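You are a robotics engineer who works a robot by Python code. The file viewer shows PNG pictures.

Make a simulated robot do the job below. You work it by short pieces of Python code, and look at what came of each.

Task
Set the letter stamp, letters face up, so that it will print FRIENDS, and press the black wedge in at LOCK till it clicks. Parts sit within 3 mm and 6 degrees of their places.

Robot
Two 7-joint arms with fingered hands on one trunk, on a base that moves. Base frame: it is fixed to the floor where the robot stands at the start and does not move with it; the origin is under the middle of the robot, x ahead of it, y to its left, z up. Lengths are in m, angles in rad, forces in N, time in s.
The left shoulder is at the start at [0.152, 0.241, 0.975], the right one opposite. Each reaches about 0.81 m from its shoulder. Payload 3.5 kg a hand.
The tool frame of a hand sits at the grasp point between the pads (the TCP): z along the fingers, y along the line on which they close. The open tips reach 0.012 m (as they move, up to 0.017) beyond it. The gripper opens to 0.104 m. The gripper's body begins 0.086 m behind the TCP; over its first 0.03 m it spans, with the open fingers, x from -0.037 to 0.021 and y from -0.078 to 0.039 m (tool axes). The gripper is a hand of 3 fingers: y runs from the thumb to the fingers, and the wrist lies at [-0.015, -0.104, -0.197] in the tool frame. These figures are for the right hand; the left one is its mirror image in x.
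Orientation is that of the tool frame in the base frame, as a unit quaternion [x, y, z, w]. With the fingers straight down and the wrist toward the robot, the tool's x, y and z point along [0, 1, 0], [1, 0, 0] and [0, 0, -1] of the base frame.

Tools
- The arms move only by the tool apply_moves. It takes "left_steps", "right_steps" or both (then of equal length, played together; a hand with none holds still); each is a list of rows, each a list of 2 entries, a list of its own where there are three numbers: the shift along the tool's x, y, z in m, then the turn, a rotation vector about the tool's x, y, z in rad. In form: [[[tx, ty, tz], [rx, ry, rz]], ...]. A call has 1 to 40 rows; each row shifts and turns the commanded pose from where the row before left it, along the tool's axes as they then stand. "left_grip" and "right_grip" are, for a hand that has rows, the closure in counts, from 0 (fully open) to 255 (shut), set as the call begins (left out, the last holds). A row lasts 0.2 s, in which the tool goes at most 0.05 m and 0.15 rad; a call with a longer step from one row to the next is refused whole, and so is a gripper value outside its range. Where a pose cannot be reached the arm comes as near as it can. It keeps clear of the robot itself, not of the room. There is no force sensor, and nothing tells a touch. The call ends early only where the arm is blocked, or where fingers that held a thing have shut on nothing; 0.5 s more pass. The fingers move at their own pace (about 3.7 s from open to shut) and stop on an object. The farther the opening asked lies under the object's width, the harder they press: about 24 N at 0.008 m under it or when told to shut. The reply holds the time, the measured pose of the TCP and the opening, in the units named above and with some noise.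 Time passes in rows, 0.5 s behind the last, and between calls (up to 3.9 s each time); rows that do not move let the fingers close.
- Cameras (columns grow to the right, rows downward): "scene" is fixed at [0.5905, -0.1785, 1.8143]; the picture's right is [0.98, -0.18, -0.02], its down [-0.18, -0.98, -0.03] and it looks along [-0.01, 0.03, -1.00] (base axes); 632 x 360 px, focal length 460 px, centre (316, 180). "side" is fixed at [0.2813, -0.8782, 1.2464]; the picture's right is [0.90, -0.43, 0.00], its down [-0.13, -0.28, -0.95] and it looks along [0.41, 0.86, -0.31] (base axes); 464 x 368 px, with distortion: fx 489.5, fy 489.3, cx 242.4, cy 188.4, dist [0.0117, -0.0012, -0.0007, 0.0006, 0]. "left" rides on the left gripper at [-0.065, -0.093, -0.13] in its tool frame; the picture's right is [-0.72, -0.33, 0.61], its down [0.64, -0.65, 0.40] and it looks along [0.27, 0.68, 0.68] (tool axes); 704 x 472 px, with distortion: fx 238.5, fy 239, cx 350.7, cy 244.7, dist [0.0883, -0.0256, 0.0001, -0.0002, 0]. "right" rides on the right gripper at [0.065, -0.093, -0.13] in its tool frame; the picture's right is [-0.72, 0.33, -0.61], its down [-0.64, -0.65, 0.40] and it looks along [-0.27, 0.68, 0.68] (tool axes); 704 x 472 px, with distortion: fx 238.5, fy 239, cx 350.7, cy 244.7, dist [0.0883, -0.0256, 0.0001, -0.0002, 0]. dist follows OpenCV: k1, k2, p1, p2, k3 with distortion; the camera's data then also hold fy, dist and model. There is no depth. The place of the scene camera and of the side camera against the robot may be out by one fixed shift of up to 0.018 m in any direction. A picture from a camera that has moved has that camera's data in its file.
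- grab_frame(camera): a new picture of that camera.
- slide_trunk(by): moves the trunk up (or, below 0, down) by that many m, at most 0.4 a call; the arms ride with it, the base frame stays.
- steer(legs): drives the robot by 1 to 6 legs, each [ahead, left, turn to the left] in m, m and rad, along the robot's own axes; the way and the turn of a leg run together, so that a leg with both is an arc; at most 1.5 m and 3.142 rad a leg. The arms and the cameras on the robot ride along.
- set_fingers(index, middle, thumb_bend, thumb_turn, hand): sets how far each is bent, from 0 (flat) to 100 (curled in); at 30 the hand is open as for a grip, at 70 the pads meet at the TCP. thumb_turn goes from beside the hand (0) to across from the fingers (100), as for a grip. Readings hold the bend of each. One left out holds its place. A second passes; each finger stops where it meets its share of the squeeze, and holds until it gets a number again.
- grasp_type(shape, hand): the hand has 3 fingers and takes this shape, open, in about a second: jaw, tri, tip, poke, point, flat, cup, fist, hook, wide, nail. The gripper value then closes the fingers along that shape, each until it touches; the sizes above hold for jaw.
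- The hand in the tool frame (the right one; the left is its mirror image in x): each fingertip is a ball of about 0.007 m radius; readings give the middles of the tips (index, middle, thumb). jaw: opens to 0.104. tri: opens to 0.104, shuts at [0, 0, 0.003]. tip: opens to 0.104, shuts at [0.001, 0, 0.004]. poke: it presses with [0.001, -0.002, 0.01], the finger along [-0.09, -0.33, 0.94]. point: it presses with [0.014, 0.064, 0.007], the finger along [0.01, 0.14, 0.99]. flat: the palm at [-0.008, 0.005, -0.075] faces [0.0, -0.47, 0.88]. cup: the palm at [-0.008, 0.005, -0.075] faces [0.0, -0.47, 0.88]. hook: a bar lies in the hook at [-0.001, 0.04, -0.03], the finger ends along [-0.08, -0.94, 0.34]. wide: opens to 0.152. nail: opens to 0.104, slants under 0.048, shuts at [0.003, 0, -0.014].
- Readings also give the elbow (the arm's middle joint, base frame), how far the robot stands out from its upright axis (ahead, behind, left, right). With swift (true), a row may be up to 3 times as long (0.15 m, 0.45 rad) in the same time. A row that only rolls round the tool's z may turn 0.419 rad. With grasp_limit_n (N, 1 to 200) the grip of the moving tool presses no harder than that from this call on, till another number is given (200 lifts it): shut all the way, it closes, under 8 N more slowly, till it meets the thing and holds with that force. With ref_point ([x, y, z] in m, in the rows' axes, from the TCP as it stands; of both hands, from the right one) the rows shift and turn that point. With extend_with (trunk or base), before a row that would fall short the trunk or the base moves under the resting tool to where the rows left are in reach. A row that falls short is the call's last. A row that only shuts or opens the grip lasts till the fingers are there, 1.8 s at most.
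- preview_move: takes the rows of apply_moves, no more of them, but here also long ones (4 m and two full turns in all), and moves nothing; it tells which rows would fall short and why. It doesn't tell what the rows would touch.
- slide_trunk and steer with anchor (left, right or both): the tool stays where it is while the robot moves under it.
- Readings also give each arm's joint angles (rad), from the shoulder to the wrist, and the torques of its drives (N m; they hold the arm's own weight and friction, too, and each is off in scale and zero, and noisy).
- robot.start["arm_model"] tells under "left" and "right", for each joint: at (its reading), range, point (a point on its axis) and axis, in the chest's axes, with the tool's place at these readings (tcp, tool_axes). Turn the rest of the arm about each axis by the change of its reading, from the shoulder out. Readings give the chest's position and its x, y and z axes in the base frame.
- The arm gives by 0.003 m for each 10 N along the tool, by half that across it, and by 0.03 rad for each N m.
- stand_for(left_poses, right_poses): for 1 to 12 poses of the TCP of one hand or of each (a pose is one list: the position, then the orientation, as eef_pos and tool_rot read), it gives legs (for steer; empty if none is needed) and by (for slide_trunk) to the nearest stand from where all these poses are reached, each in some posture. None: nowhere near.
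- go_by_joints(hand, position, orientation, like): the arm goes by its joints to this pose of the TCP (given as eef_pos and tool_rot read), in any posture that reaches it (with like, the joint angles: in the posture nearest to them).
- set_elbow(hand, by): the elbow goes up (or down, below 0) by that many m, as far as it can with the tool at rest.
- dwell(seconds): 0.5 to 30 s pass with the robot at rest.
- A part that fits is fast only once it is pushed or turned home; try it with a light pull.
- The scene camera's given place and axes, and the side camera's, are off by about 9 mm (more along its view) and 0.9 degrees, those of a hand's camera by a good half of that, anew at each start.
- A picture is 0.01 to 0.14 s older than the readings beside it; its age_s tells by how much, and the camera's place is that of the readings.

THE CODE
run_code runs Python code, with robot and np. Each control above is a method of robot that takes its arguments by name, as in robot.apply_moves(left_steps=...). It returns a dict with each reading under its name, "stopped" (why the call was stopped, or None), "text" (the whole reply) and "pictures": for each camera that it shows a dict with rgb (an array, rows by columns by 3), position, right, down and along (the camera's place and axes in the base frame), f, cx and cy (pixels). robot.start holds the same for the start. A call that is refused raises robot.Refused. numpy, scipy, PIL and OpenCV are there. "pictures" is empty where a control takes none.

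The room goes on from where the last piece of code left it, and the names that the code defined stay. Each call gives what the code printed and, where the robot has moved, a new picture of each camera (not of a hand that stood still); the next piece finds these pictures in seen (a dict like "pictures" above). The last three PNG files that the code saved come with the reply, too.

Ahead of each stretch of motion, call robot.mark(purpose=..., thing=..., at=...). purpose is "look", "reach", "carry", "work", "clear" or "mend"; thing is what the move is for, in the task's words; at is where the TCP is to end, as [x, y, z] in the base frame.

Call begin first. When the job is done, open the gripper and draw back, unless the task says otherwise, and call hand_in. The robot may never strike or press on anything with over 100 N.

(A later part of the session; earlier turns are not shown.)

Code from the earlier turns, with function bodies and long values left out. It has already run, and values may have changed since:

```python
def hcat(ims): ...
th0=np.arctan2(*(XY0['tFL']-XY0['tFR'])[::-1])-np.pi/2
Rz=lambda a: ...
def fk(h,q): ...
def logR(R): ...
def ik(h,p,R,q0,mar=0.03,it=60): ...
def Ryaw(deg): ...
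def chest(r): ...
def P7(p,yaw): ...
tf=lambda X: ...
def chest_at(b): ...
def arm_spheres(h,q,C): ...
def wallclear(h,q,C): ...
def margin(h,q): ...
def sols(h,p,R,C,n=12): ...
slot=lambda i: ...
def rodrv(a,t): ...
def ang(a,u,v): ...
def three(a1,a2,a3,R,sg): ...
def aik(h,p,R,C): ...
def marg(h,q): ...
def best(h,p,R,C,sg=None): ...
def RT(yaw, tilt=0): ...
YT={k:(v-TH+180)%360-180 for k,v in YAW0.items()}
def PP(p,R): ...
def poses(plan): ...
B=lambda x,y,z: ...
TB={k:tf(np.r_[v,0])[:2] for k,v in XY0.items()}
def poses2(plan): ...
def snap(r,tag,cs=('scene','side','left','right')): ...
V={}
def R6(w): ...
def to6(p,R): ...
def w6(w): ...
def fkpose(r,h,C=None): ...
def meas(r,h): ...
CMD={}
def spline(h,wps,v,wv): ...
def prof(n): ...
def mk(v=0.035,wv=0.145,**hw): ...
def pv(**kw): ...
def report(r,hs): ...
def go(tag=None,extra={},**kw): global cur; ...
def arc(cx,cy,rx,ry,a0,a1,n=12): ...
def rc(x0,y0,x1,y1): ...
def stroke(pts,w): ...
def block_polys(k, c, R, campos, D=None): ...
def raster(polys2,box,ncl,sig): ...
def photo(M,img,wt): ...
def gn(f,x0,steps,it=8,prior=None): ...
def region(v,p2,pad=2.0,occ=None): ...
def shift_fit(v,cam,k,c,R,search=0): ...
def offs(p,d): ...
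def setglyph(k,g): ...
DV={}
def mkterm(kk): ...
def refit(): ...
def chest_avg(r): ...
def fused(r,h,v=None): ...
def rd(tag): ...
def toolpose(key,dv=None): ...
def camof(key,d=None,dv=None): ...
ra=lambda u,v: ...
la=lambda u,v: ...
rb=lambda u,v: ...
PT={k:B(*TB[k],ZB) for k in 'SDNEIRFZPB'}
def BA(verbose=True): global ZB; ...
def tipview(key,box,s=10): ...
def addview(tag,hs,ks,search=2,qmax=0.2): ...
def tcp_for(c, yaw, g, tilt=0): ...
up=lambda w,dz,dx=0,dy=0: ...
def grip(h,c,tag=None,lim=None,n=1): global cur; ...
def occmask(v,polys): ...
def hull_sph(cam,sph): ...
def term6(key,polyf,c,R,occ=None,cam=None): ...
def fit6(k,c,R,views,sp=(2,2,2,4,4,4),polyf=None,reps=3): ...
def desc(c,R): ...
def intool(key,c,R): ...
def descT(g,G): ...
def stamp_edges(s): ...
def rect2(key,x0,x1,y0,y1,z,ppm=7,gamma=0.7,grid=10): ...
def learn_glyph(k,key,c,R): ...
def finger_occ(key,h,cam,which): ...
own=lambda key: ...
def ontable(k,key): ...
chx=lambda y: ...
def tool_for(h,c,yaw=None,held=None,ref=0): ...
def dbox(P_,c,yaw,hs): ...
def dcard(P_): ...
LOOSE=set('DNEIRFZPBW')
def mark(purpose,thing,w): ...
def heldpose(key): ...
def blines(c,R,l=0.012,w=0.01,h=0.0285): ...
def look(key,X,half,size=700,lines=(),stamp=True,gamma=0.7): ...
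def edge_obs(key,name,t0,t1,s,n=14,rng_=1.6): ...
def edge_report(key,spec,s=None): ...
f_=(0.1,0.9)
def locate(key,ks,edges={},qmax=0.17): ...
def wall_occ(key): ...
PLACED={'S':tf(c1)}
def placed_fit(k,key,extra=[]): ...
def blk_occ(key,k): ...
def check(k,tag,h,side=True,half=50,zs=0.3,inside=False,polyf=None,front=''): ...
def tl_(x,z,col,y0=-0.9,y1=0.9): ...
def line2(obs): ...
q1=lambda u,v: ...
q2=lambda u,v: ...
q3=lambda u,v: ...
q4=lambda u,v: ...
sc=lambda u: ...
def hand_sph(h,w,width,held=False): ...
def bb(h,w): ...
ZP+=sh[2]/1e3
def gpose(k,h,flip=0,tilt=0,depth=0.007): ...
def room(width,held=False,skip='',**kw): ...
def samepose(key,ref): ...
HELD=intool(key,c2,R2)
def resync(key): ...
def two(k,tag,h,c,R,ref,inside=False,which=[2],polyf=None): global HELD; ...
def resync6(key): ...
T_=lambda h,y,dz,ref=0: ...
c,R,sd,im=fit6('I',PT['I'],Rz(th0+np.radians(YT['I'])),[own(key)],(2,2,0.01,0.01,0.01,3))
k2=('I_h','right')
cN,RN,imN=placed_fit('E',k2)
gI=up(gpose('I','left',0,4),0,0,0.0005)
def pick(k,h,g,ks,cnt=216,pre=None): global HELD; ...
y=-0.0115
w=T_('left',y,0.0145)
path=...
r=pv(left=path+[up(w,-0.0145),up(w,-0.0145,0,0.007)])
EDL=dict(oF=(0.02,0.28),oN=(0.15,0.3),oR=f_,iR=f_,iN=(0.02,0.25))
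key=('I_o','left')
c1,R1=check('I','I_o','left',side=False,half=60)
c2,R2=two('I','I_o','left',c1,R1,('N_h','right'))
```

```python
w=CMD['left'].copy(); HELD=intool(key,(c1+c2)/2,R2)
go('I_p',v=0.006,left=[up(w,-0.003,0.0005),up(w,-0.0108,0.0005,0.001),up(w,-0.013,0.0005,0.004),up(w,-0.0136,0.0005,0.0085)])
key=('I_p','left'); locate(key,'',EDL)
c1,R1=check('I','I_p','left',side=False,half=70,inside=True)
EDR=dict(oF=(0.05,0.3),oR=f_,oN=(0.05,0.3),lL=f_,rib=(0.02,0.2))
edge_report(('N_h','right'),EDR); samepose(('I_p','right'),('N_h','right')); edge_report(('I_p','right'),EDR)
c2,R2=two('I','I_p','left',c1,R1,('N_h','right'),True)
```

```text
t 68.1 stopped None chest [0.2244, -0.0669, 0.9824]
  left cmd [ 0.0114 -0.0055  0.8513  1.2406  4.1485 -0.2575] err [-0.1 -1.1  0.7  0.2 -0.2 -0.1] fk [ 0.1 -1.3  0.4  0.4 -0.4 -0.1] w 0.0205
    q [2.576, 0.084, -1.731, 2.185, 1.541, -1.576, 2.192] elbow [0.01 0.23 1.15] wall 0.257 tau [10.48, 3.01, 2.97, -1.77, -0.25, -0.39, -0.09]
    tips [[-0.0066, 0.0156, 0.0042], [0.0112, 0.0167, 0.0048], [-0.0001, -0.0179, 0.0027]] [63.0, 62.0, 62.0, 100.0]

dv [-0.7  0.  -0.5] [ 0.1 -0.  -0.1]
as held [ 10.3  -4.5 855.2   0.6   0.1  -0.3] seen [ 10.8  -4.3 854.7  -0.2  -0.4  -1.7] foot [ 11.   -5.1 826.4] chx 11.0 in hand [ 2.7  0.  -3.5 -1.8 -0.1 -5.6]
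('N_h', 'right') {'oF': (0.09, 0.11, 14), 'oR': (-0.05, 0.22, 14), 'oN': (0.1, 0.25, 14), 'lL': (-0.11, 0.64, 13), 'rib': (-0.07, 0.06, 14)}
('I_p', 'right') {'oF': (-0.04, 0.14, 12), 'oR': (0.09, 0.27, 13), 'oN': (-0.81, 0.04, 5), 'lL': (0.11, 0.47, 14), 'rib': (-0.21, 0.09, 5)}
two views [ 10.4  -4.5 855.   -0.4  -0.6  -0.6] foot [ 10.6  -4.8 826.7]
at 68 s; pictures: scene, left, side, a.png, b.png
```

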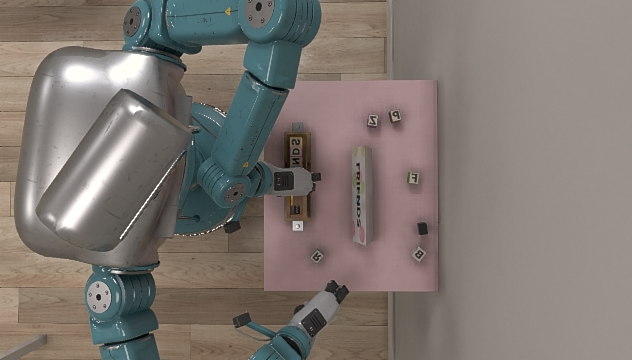

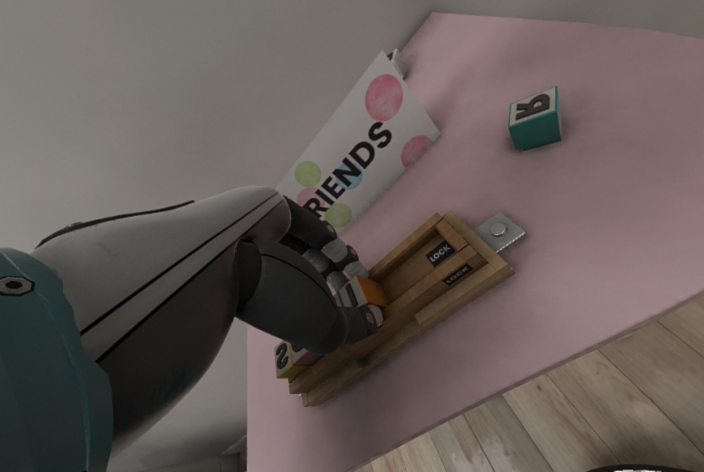

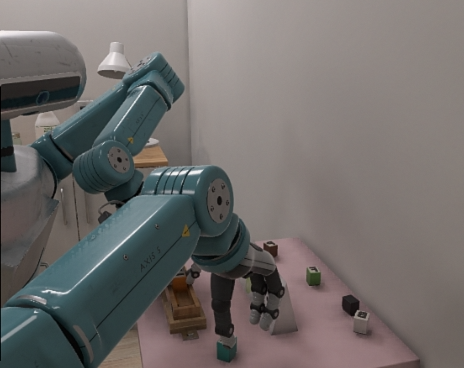

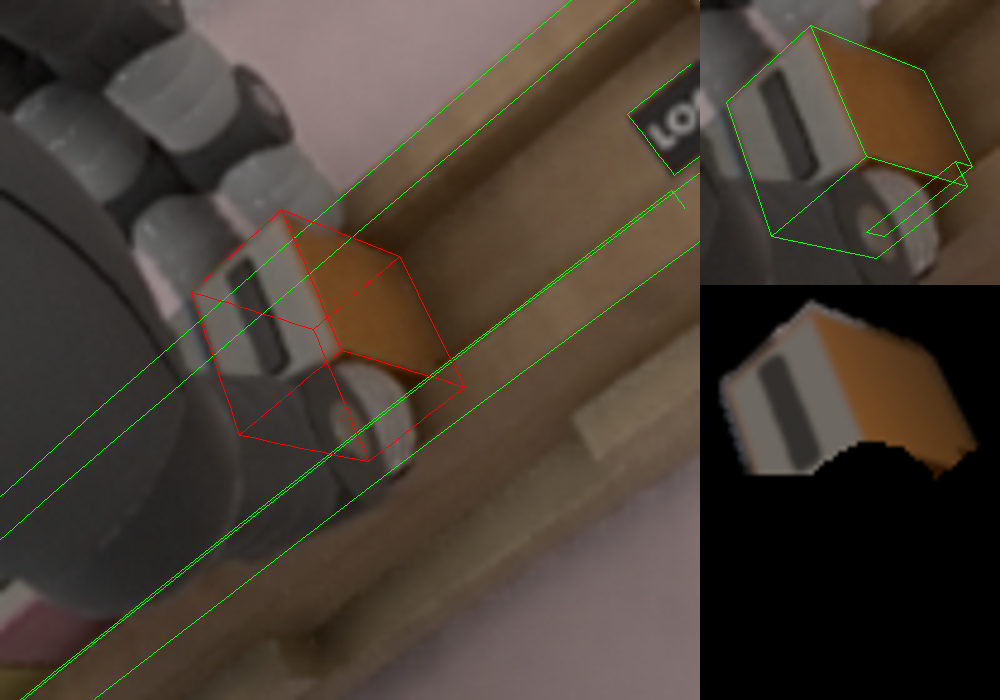

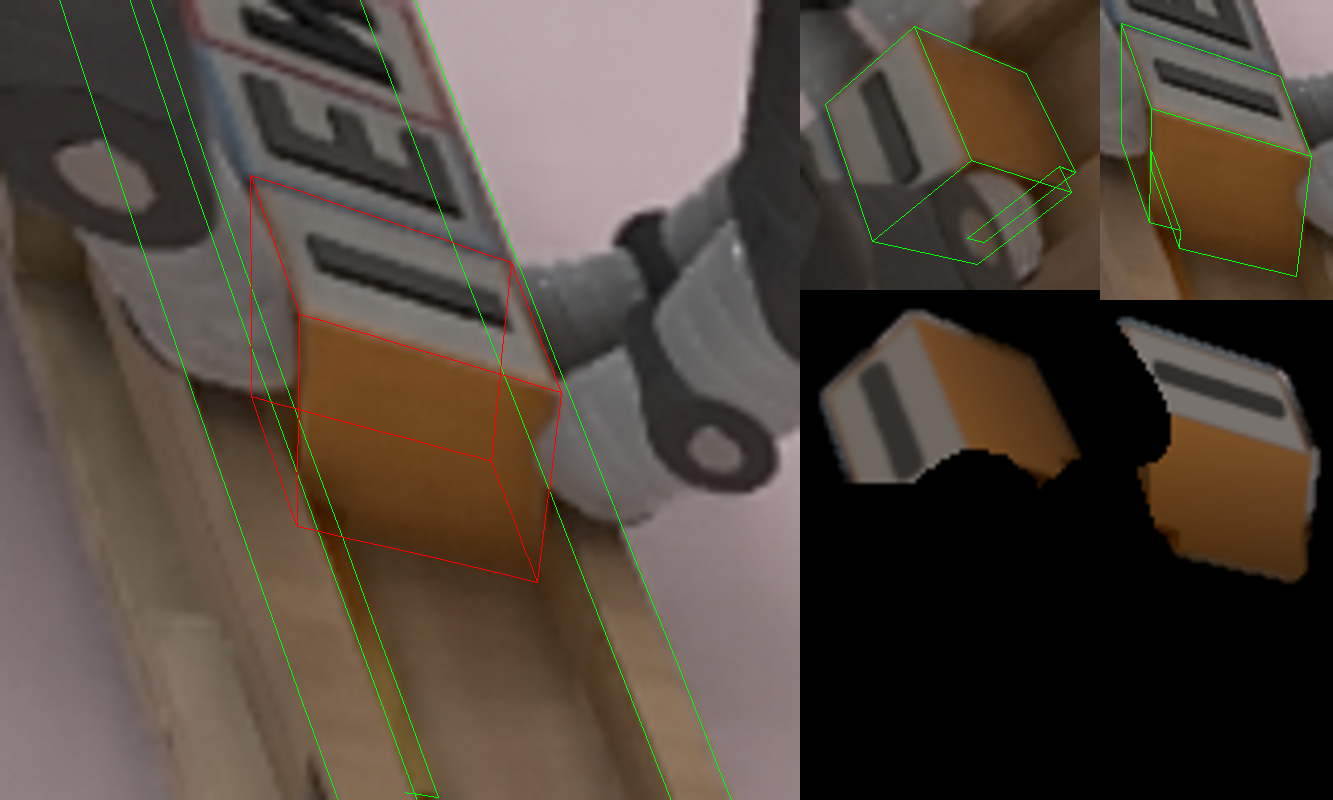

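```python
PLACED['I']=tf(c2); w=CMD['left'].copy(); resync(('N_h','right')); gR=gpose('R','right',180); print(gR)
wait_l=w6([0.11,0.17,0.925,-55])
pL=[up(w,0.024,0.001),[0.045,0.07,0.905,-20,2],wait_l]; pR=[up(gR,0.045,0.001,-0.015)-[0,0,0,3,0,0],up(gR,0.03)]
room(0.041,left=pL,right=pR,skip='R'); r=pv(left=pL,right=pR); assert 'every row is in reach' in r['text']
mark('clear','letter block I',up(w,0.024)); grip('left',154,'I_r')
mark('reach','letter block R',gR); go('R_h',left=pL,right=pR)
key=('R_h','right'); locate(key,'',dict(oF=(0.05,0.3),oR=f_,lL=f_,rib=(0.02,0.2)))
c,R,sd,im=fit6('R',PT['R'],Rz(th0+np.radians(YT['R'])),[own(key)],(2,2,0.01,0.01,0.01,3)); print(desc(c,R),descT(*intool(key,c,R)))
k2=('R_h','left'); locate(k2,'',dict(oF=(0.05,0.9),oL=f_,oN=(0.1,0.9)))
hcat([look(k2,B(0.011,0.02,0.84),110,700),look(('R_h','scene'),cN,50,600,stamp=False),im]).save('a.png')
```

```text
resync [-0.9  0.1 -0.8]
[ 0.0522 -0.1642  0.8251 49.9943  0.      0.    ]
left 12 rows, room mm {'stamp': 8, 's': 35, 'd': 31, 'n': 16, 'e': 8, 'i': 6, 'other': 106}
right 12 rows, room mm {'other': 106}
12 rows: every row is in reach
left fingertips at the last pose, as now bent (base frame): [[0.639, -0.02, 0.92], [0.655, -0.014, 0.92], [0.63, 0.014, 0.921]]
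right fingertips at the last pose, as now bent (base frame): [[0.54, -0.298, 0.852], [0.55, -0.311, 0.852], [0.499, -0.339, 0.853]]
t 69.5 stopped None chest [0.2243, -0.0669, 0.9824]
  left cmd [ 0.0114 -0.0055  0.8513  1.2406  4.1485 -0.2575] err [-0.1 -1.   0.9  0.4 -0.3 -0. ] fk [-0.3 -1.1  0.3  0.4 -0.3 -0. ] w 0.0399
    q [2.576, 0.084, -1.731, 2.185, 1.543, -1.576, 2.192] elbow [0.01 0.23 1.15] wall 0.257 tau [9.91, 2.48, 3.05, -2.01, -0.41, -0.33, -0.03]
    tips [[-0.0057, 0.0277, 0.0039], [0.0112, 0.0271, 0.0041], [0.0001, -0.0283, 0.0025]] [54.0, 54.0, 55.0, 100.0]
t 72.4 stopped None chest [0.2234, -0.0663, 0.9834]
  left cmd [  0.11    0.17    0.925 -55.     -0.      0.   ] err [-0.7 -0.1 -0.5  0.3 -0.  -0.2] fk [-1.5 -0.3 -0.2  0.3 -0.  -0.2] w 0.0401
    q [2.416, 1.112, -1.581, 2.133, 1.812, -1.169, 0.258] elbow [-0.06  0.51  1.05] wall 0.198 tau [8.77, -3.4, 3.99, -1.25, -0.11, 0.67, 0.01]
    tips [[-0.0057, 0.0277, 0.0039], [0.0112, 0.0271, 0.0041], [0.0001, -0.0283, 0.0025]] [54.0, 54.0, 55.0, 100.0]
  right cmd [ 0.0522 -0.1642  0.8551 49.9943  0.      0.    ] err [ 0.7 -1.   1.7 -0.1 -0.   0.1] fk [-0.3  0.6  1.6  0.1 -0.2  0.1] w 0.0413
    q [2.182, 1.059, -1.545, 2.222, 1.679, -1.049, 0.197] elbow [-0.16 -0.48  1.02] wall 0.260 tau [10.31, -0.57, 4.36, -1.53, -0.13, 0.55, -0.02]
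    tips [[0.0065, 0.0279, 0.0038], [-0.0109, 0.029, 0.0035], [-0.0002, -0.0286, 0.0034]] [54.0, 53.0, 55.0, 100.0]

dv [0.3 0.1 0. ] [ 0.1 -0.  -0.1]
[  54.2 -165.1  828.1 -130.5    0.    -0. ] [ -1.9   0.4  28.2 179.5   0.1  -0.1]

dv [ 0.1 -0.2 -0.1] [ 0.  -0.1 -0.2]
at 72 s; pictures: scene, right, left, side, a.png
```

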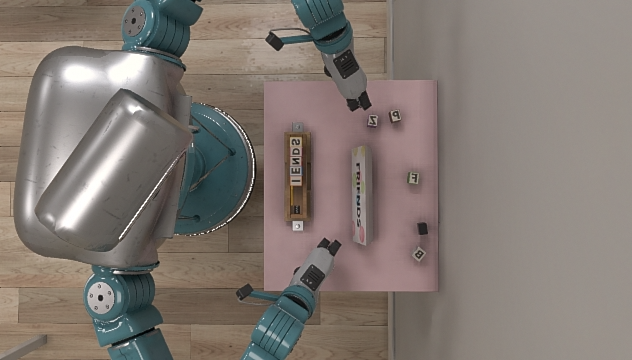

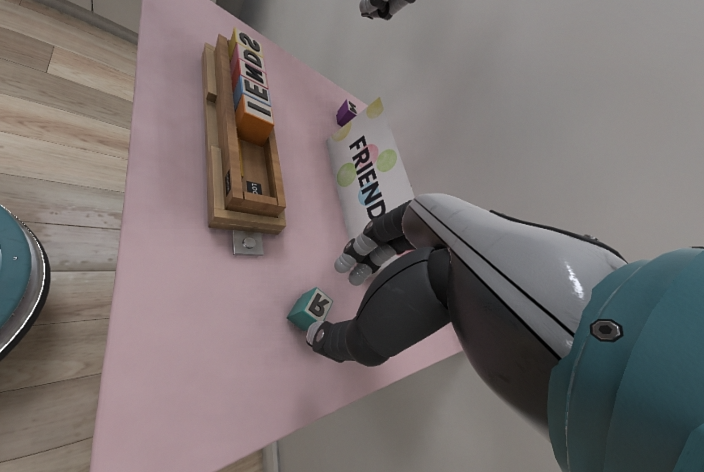

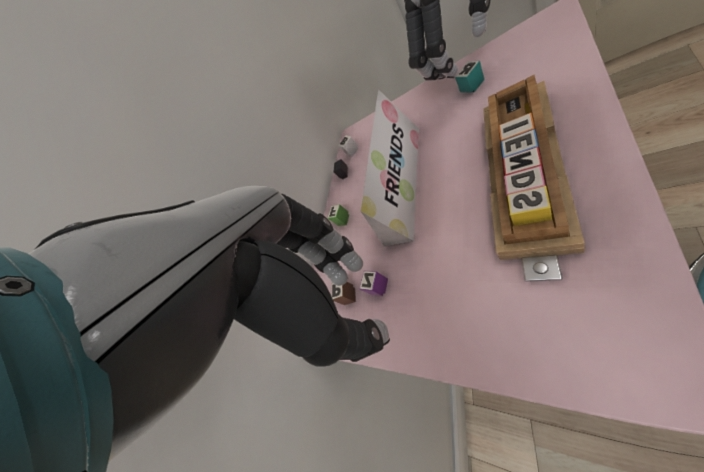

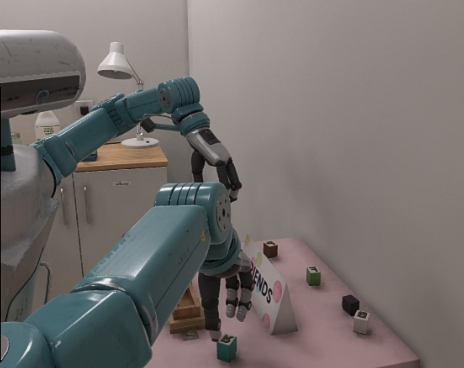

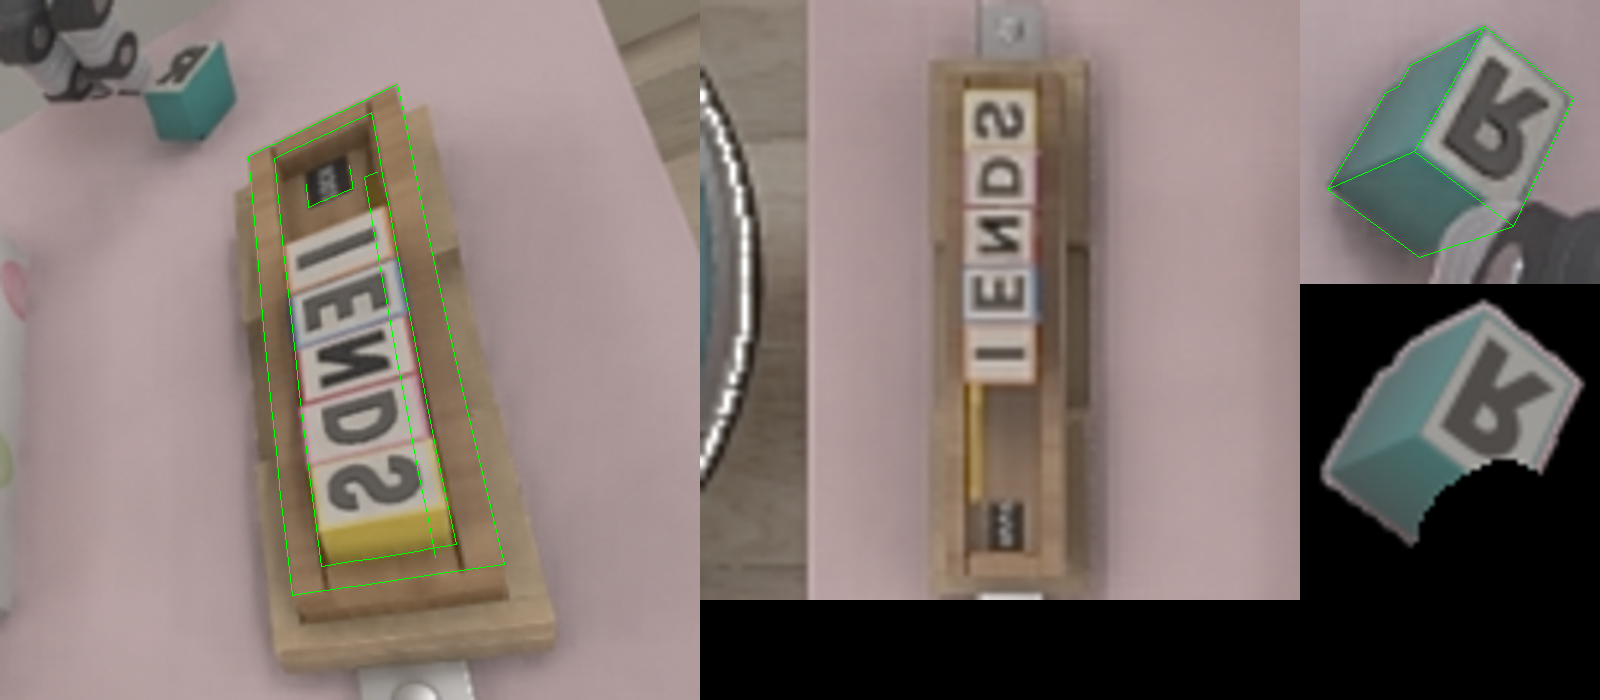

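```python
resync(('R_h','right')); TB['R']=tf(c)[:2]; YT['R']=-130.3; gR=gpose('R','right',180)
pick('R','right',gR,'R')
LOOSE.discard('R')
y=-0.031; w=T_('right',y,0.0145,180); print(w)
path=[up(gR,0.035,-0.001,0.002),[0.04,-0.125,0.88,92],[0.02,-0.065,0.882,150],up(w,0.007,0.001,-0.004)-[0,0,0,3,0,0],w]
room(0.022,True,right=path); r=pv(right=path+[up(w,-0.0145),up(w,-0.0145,0,0.007)])
```

```text
resync [0.3 0.2 1.2]
t 73.8 stopped None chest [0.2236, -0.0662, 0.9833]
  right cmd [ 0.0525 -0.164   0.8251 49.7     0.      0.    ] err [ 0.6 -0.2  1.   0.2 -0.   0.1] fk [ 0.6 -0.3  0.3  0.1 -0.1  0. ] w 0.0413
    q [2.11, 1.072, -1.578, 2.244, 1.588, -0.993, 0.208] elbow [-0.17 -0.48  1.  ] wall 0.259 tau [10.42, -0.18, 4.58, -0.98, -0.08, 0.53, 0.03]
    tips [[0.0065, 0.0279, 0.0038], [-0.0109, 0.029, 0.0035], [-0.0002, -0.0286, 0.0034]] [54.0, 53.0, 55.0, 100.0]
t 75.0 stopped None chest [0.2236, -0.0662, 0.9833]
  right cmd [ 0.0525 -0.164   0.8251 49.7     0.      0.    ] err [ 0.6 -0.4  1.   0.1 -0.2  0.1] fk [ 0.4 -0.7  0.1  0.1 -0.1  0.1] w 0.0231
    q [2.11, 1.072, -1.578, 2.244, 1.588, -0.995, 0.208] elbow [-0.17 -0.48  1.  ] wall 0.259 tau [10.81, -0.79, 4.85, -0.91, 0.05, 0.49, 0.06]
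    tips [[0.0054, 0.0176, 0.0026], [-0.0106, 0.0174, 0.0049], [-0.0007, -0.0168, 0.0019]] [62.0, 62.0, 61.0, 100.0]
right R [ 0.13 -0.09] 0.21 | 
dv [0. 0. 0.] [0. 0. 0.]
before [  54.2 -164.8  828.1 -131.7    0.    -0. ] [ -1.2   0.2  -3.  178.5   0.   -0.1]
held [  54.6 -164.2  828.2 -131.8   -0.    -1.3] [ -1.2   0.9  -3.2 178.3   0.   -1.4]
[  0.012   -0.0321   0.8655 181.9056  -1.3771   0.0416]
right 20 rows, room mm {'stamp': 2, 'n': 38, 'e': 19, 'i': 2, 'other': 109}
20 rows: every row is in reach
right fingertips at the last pose, as now bent (base frame): [[0.489, -0.18, 0.848], [0.491, -0.163, 0.847], [0.524, -0.179, 0.849]]
at 75 s; pictures: scene, right, side, a.png
```

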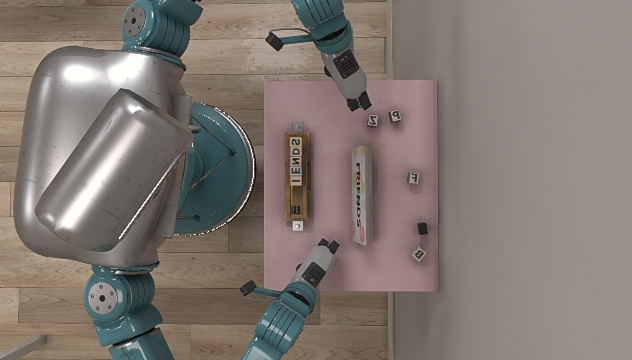

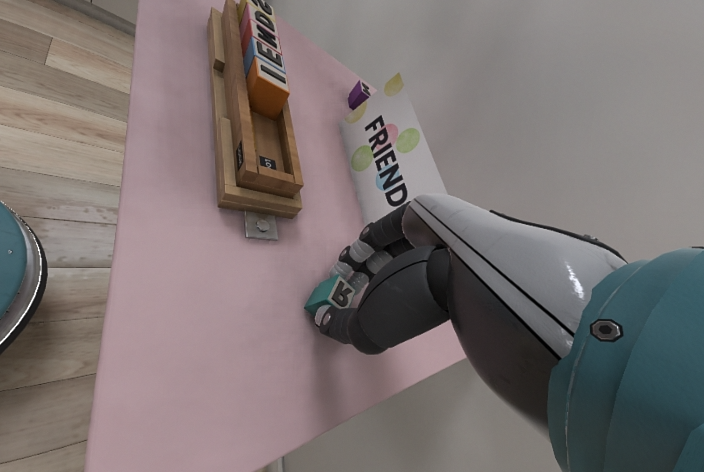

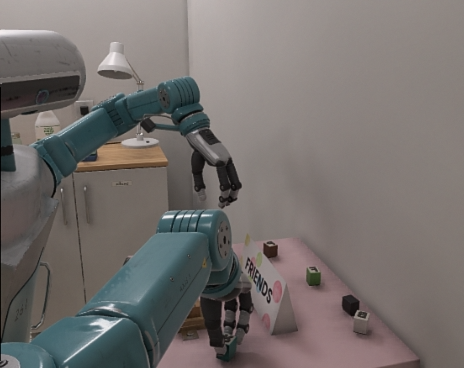

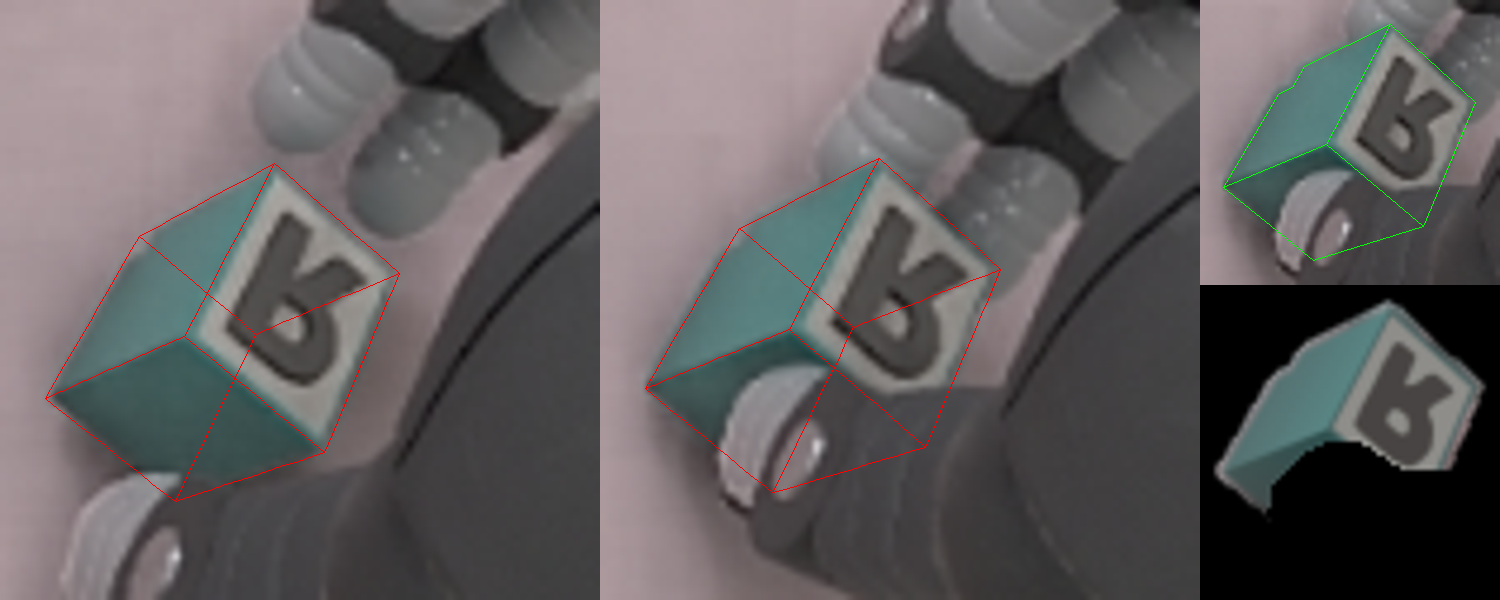

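```python
mark('carry','letter block R',up(w,-0.0145,0,0.007))
go('R_o',right=path)
key=('R_o','right'); print(tf(camof(key)['position']))
ED2=dict(oF=(0.03,0.22),oN=(0.02,0.2),oR=f_,iR=f_,iF=(0.02,0.18),lL=f_)
locate(key,'',ED2); edge_report(key,ED2)
c1,R1=check('R','R_o','right',side=True,half=60)
c2,R2=two('R','R_o','right',c1,R1,('R_h','left'),which=[1])
```

```text
t 79.5 stopped None chest [0.2239, -0.0665, 0.9809]
  right cmd [  0.012   -0.0321   0.8655 181.9056  -1.3771   0.0416] err [-0.2  0.9  0.  -0.2 -0.   0.1] fk [-0.6  0.3 -1.2 -0.1  0.1 -0.1] w 0.0226
    q [2.115, 0.157, -1.492, 1.489, 2.358, -1.878, -1.827] elbow [-0.01 -0.27  1.03] wall 0.155 tau [15.74, 0.8, 4.47, -1.06, 0.83, -0.05, -0.01]
    tips [[0.0067, 0.0165, 0.0032], [-0.011, 0.0174, 0.0032], [0.0001, -0.0163, 0.0028]] [63.0, 62.0, 62.0, 100.0]
[ 0.106  -0.0977  1.0019]

dv [-0.1 -0.6 -0.1] [-0.1  0.  -0.1]
('R_o', 'right') {'oF': (-0.18, 0.11, 14), 'oN': (0.0, 0.03, 14), 'oR': (0.0, 0.35, 13), 'iR': (0.11, 0.25, 14), 'iF': (0.15, 0.12, 14), 'lL': (0.41, 0.67, 14)}
as held [ 11.  -31.4 868.5   0.1   0.   -0.1] seen [ 11.8 -31.1 869.    0.4   0.3  -1.1] foot [ 11.6 -31.7 840.7] chx 11.1 in hand [ -1.4   0.1  -3.6 178.6   0.3  -2.4]
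two views [ 11.9 -31.2 869.2  -0.    0.2  -1.1] foot [ 11.8 -31.8 840.9]
at 80 s; pictures: scene, right, side, a.png, b.png
```

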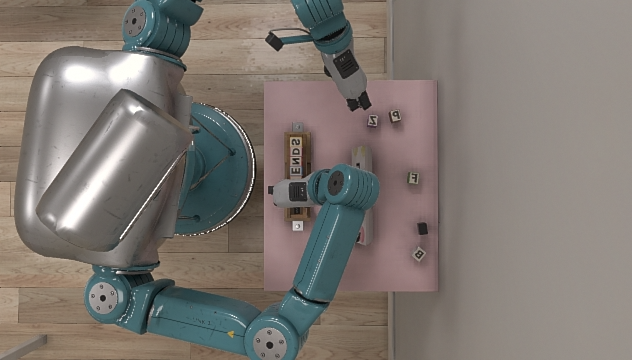

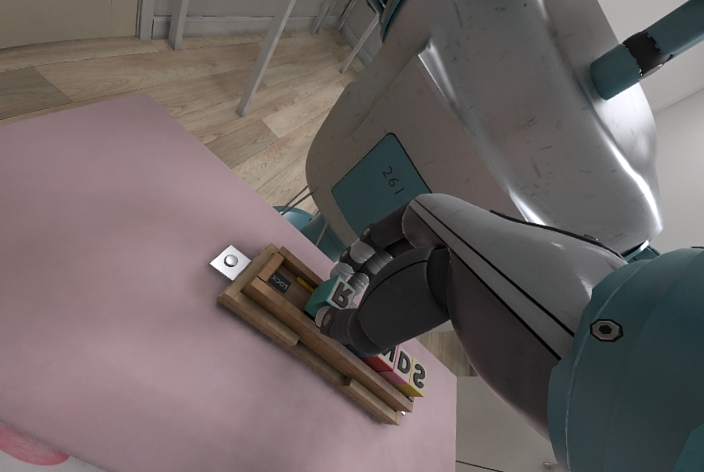

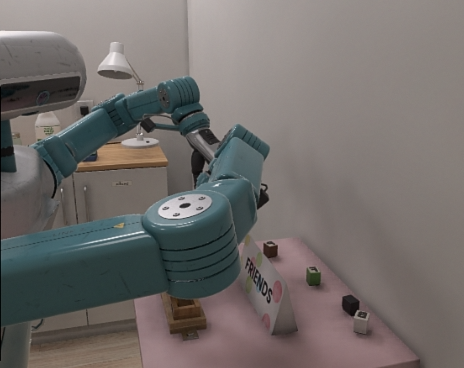

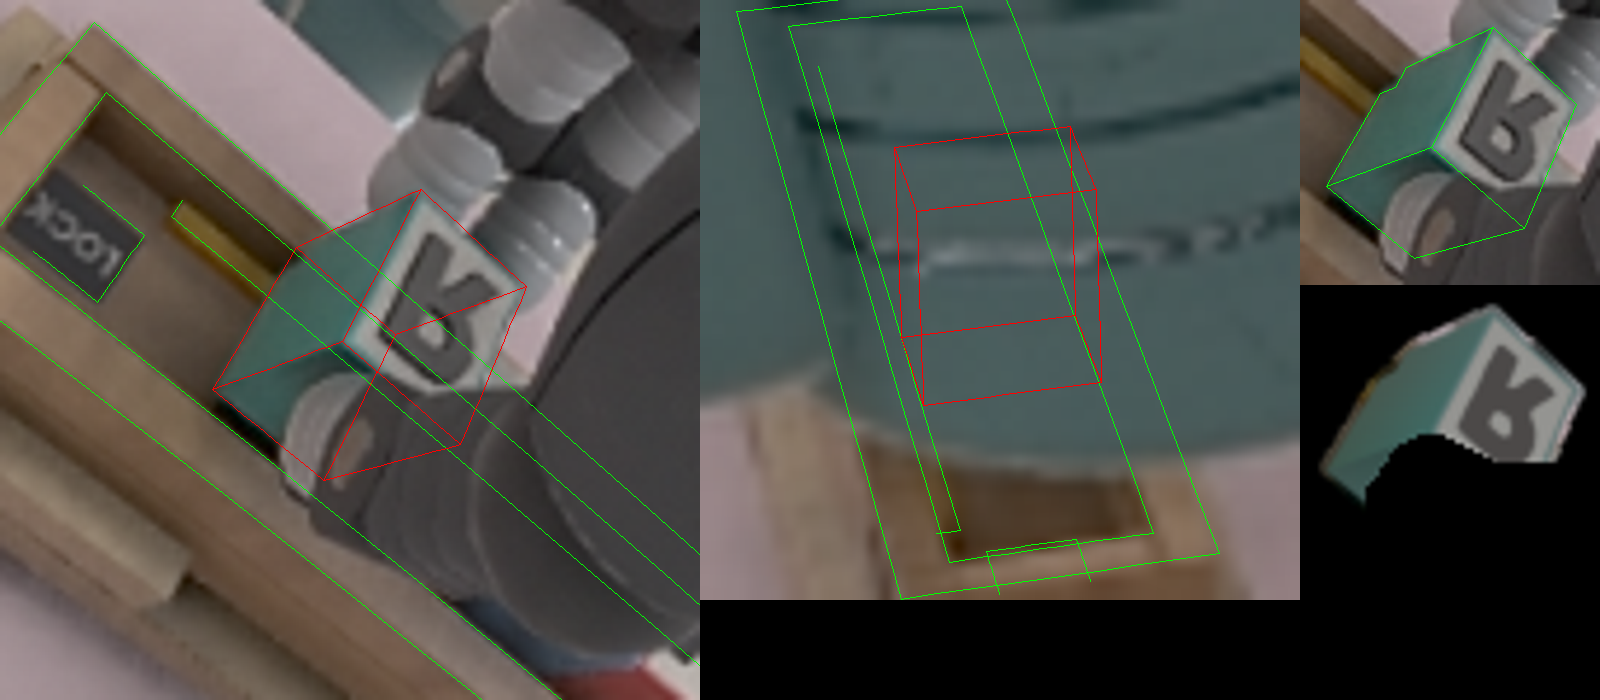

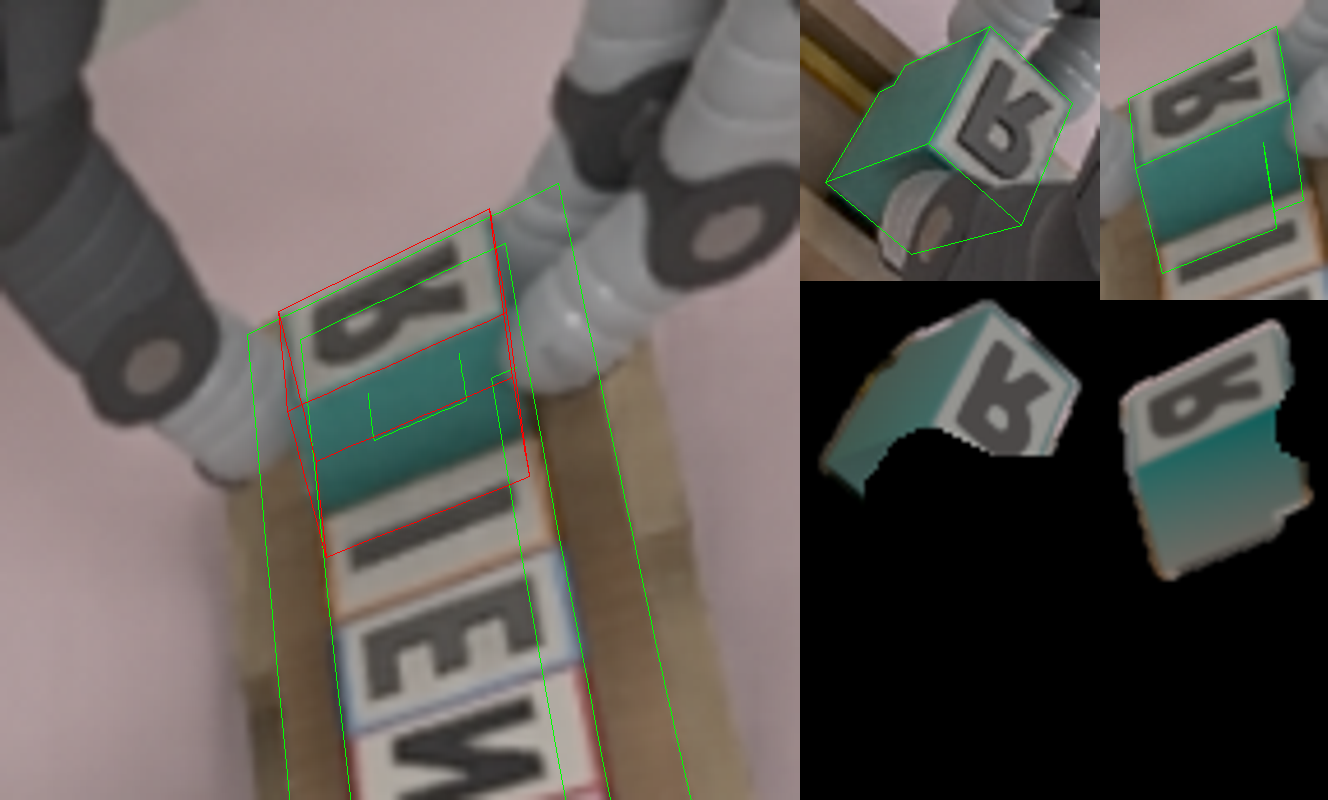

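```python
resync6(key)
path=[T_('right',-0.031,0.0115,180),T_('right',-0.0303,0.003,180),T_('right',-0.028,0.0008,180),T_('right',-0.0243,0.0002,180)]
go('R_p',v=0.006,right=path)
key=('R_p','right'); locate(key,'',ED2)
c1,R1=check('R','R_p','right',side=False,half=70,inside=True)
k2=('R_p','left'); samepose(k2,('R_h','left')); look(k2,c1,60,800,blines(c1,R1)).save('b.png')
```

```text
resync [-0.1 -0.4 -0.2 -0.1  0.1 -0. ]
t 81.0 stopped None chest [0.224, -0.0665, 0.9809]
  right cmd [  0.0111  -0.0255   0.8505 182.0013  -2.4158   0.2519] err [ 0.   0.5 -0.3  0.3  0.1 -0.1] fk [ 0.1  0.6  0.1  0.2  0.  -0.2] w 0.0221
    q [2.082, 0.15, -1.492, 1.497, 2.328, -1.852, -1.84] elbow [-0.   -0.26  1.02] wall 0.156 tau [14.81, 0.26, 4.66, -0.96, 0.72, -0.04, 0.07]
    tips [[0.0067, 0.0165, 0.0032], [-0.011, 0.0174, 0.0032], [0.0001, -0.0163, 0.0028]] [63.0, 63.0, 62.0, 100.0]

dv [-0.2 -0.6  0.4] [ 0.  0. -0.]
as held [ 11.4 -24.3 855.2   0.5   0.2  -0.1] seen [ 12.1 -24.9 856.   -0.    0.3   0.6] foot [ 11.9 -24.6 827.7] chx 11.1 in hand [ -0.7  -0.8  -4.6 177.7   0.3  -1.7]
at 81 s; pictures: scene, right, side, a.png, b.png
```

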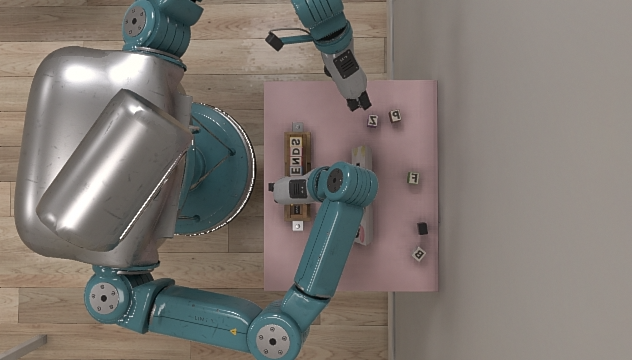

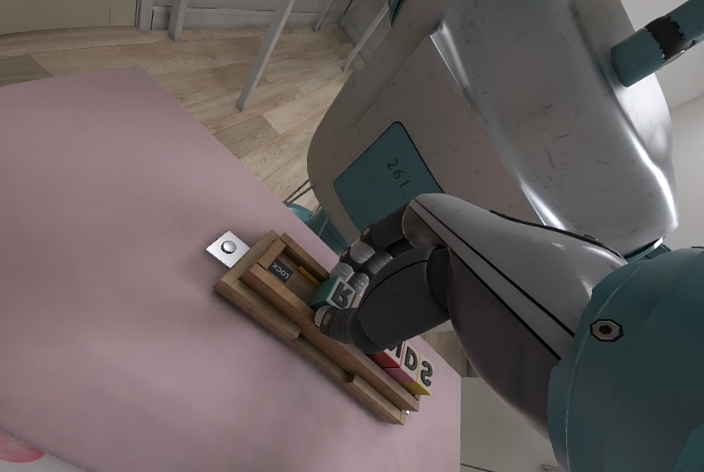

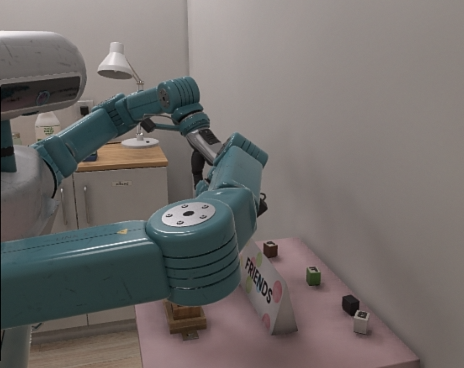

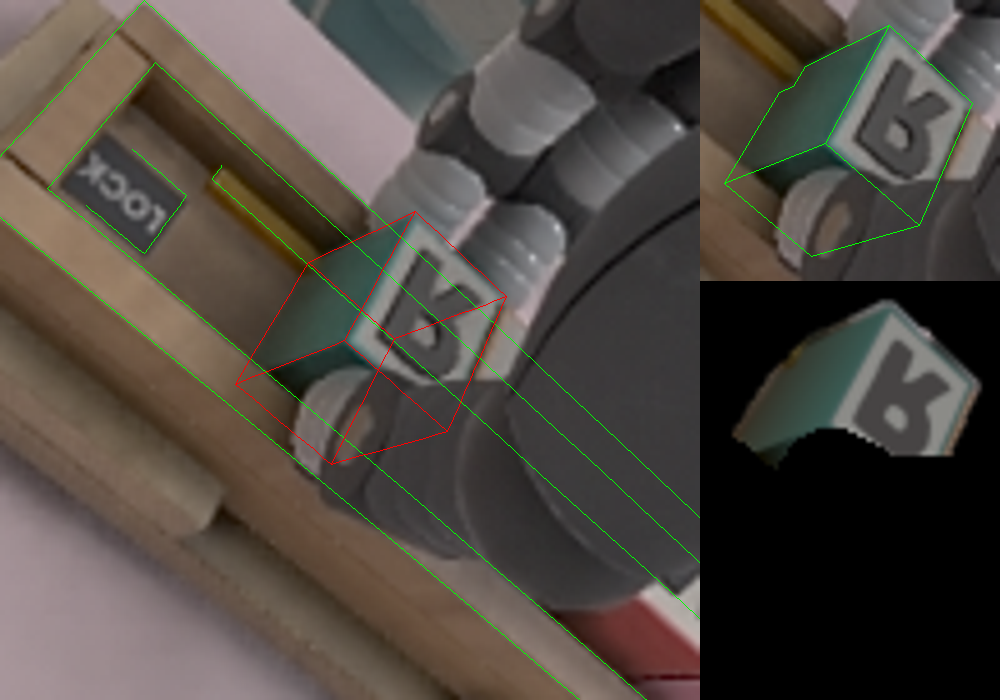

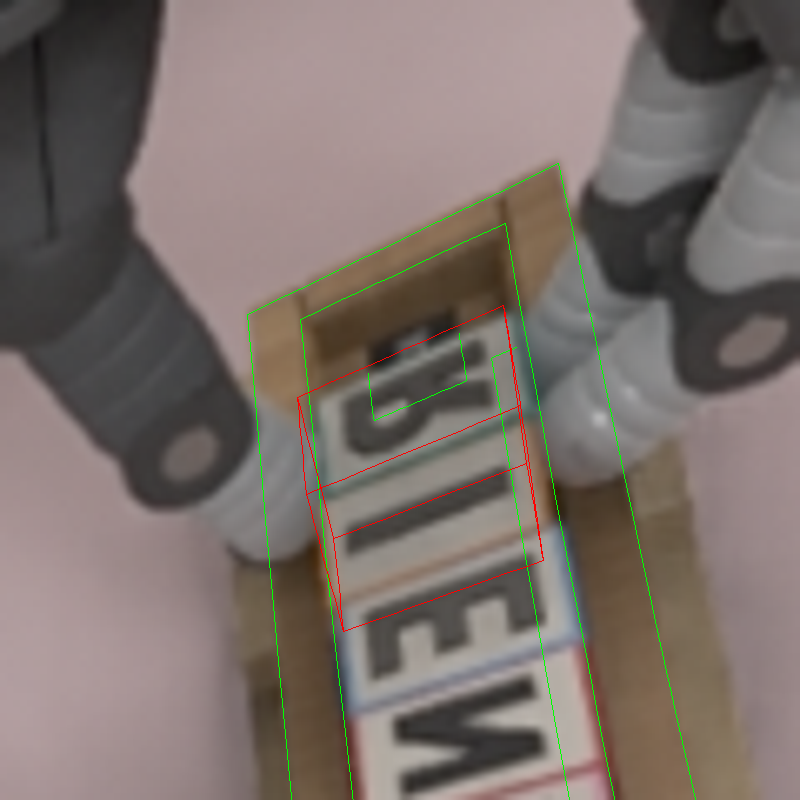

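```python
PLACED['R']=np.array([0.0112,-0.0245,ZP]); w=CMD['right'].copy(); gF=gpose('F','right',0,-5); print(gF)
path=[up(w,0.024,0.001),[0.06,-0.024,0.905,152,-3],[0.15,-0.013,0.918,112,-4],[0.24,0.0,0.895,86,-5],up(gF,0.045,-0.003),up(gF,0.03,-0.001)]
room(0.041,right=path+[gF],skip='F'); r=pv(right=path+[gF]); assert 'every row is in reach' in r['text']
mark('clear','letter block R',up(w,0.024)); grip('right',152,'R_r')
mark('reach','letter block F',gF); go('F_h',right=path)
key=('F_h','right'); locate(key,'ZP')
c,R,sd,im=fit6('F',PT['F'],Rz(th0+np.radians(YT['F'])),[own(key)],(2,2,0.01,0.01,0.01,3)); print(desc(c,R),descT(*intool(key,c,R)))
k2=('F_h','left'); samepose(k2,('R_h','left'))
hcat([look(k2,B(0.011,0.0,0.84),90,700),look(('F_h','scene'),cN,50,600,stamp=False),im]).save('a.png')
```

```text
[ 0.2568  0.0025  0.8249 82.612  -5.      0.    ]
right 19 rows, room mm {'card': 18, 'wall': 24, 'stamp': 6, 'n': 34, 'e': 17, 'i': 7, 'r': 7, 'other': 74}
19 rows: every row is in reach
right fingertips at the last pose, as now bent (base frame): [[0.753, -0.175, 0.822], [0.769, -0.18, 0.823], [0.748, -0.209, 0.822]]
t 82.4 stopped None chest [0.224, -0.0665, 0.9809]
  right cmd [  0.0111  -0.0255   0.8505 182.0013  -2.4158   0.2519] err [ 0.   0.5 -0.4  0.2 -0.  -0.3] fk [ 0.1  0.6  0.1  0.2  0.  -0.2] w 0.0413
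    q [2.082, 0.15, -1.492, 1.497, 2.328, -1.852, -1.84] elbow [-0.   -0.26  1.02] wall 0.156 tau [15.26, 0.91, 4.74, -0.98, 0.74, -0.11, 0.01]
    tips [[0.0066, 0.0271, 0.004], [-0.0111, 0.0266, 0.0037], [-0.0016, -0.0281, 0.0029]] [54.0, 55.0, 54.0, 100.0]
t 86.5 stopped None chest [0.2239, -0.0664, 0.9809]
  right cmd [ 0.2558  0.0025  0.8549 82.612  -5.      0.    ] err [ 0.3  0.8  0.1  0.1 -0.2 -0. ] fk [ 0.4  0.6  0.4  0.  -0.3  0.1] w 0.0424
    q [2.135, 0.058, -1.651, 0.805, 2.194, -1.162, -0.935] elbow [-0.   -0.24  1.03] wall 0.029 tau [17.92, 1.56, 4.01, -1.11, 0.54, 0.28, 0.0]
    tips [[0.0066, 0.0271, 0.004], [-0.0104, 0.0286, 0.0046], [-0.0004, -0.0281, 0.0025]] [54.0, 54.0, 53.0, 100.0]
right Z [0.54 0.24] 0.08 | right P [0.55 0.21] 0.07 | 
dv [-0.5  0.  -0.3] [-0.1  0.1  0.1]
[259.2   2.2 828.1  82.4   0.   -0. ] [-0.8 -0.4 27.5 -0.3 -0.   5.2]
at 87 s; pictures: scene, right, side, a.png
```

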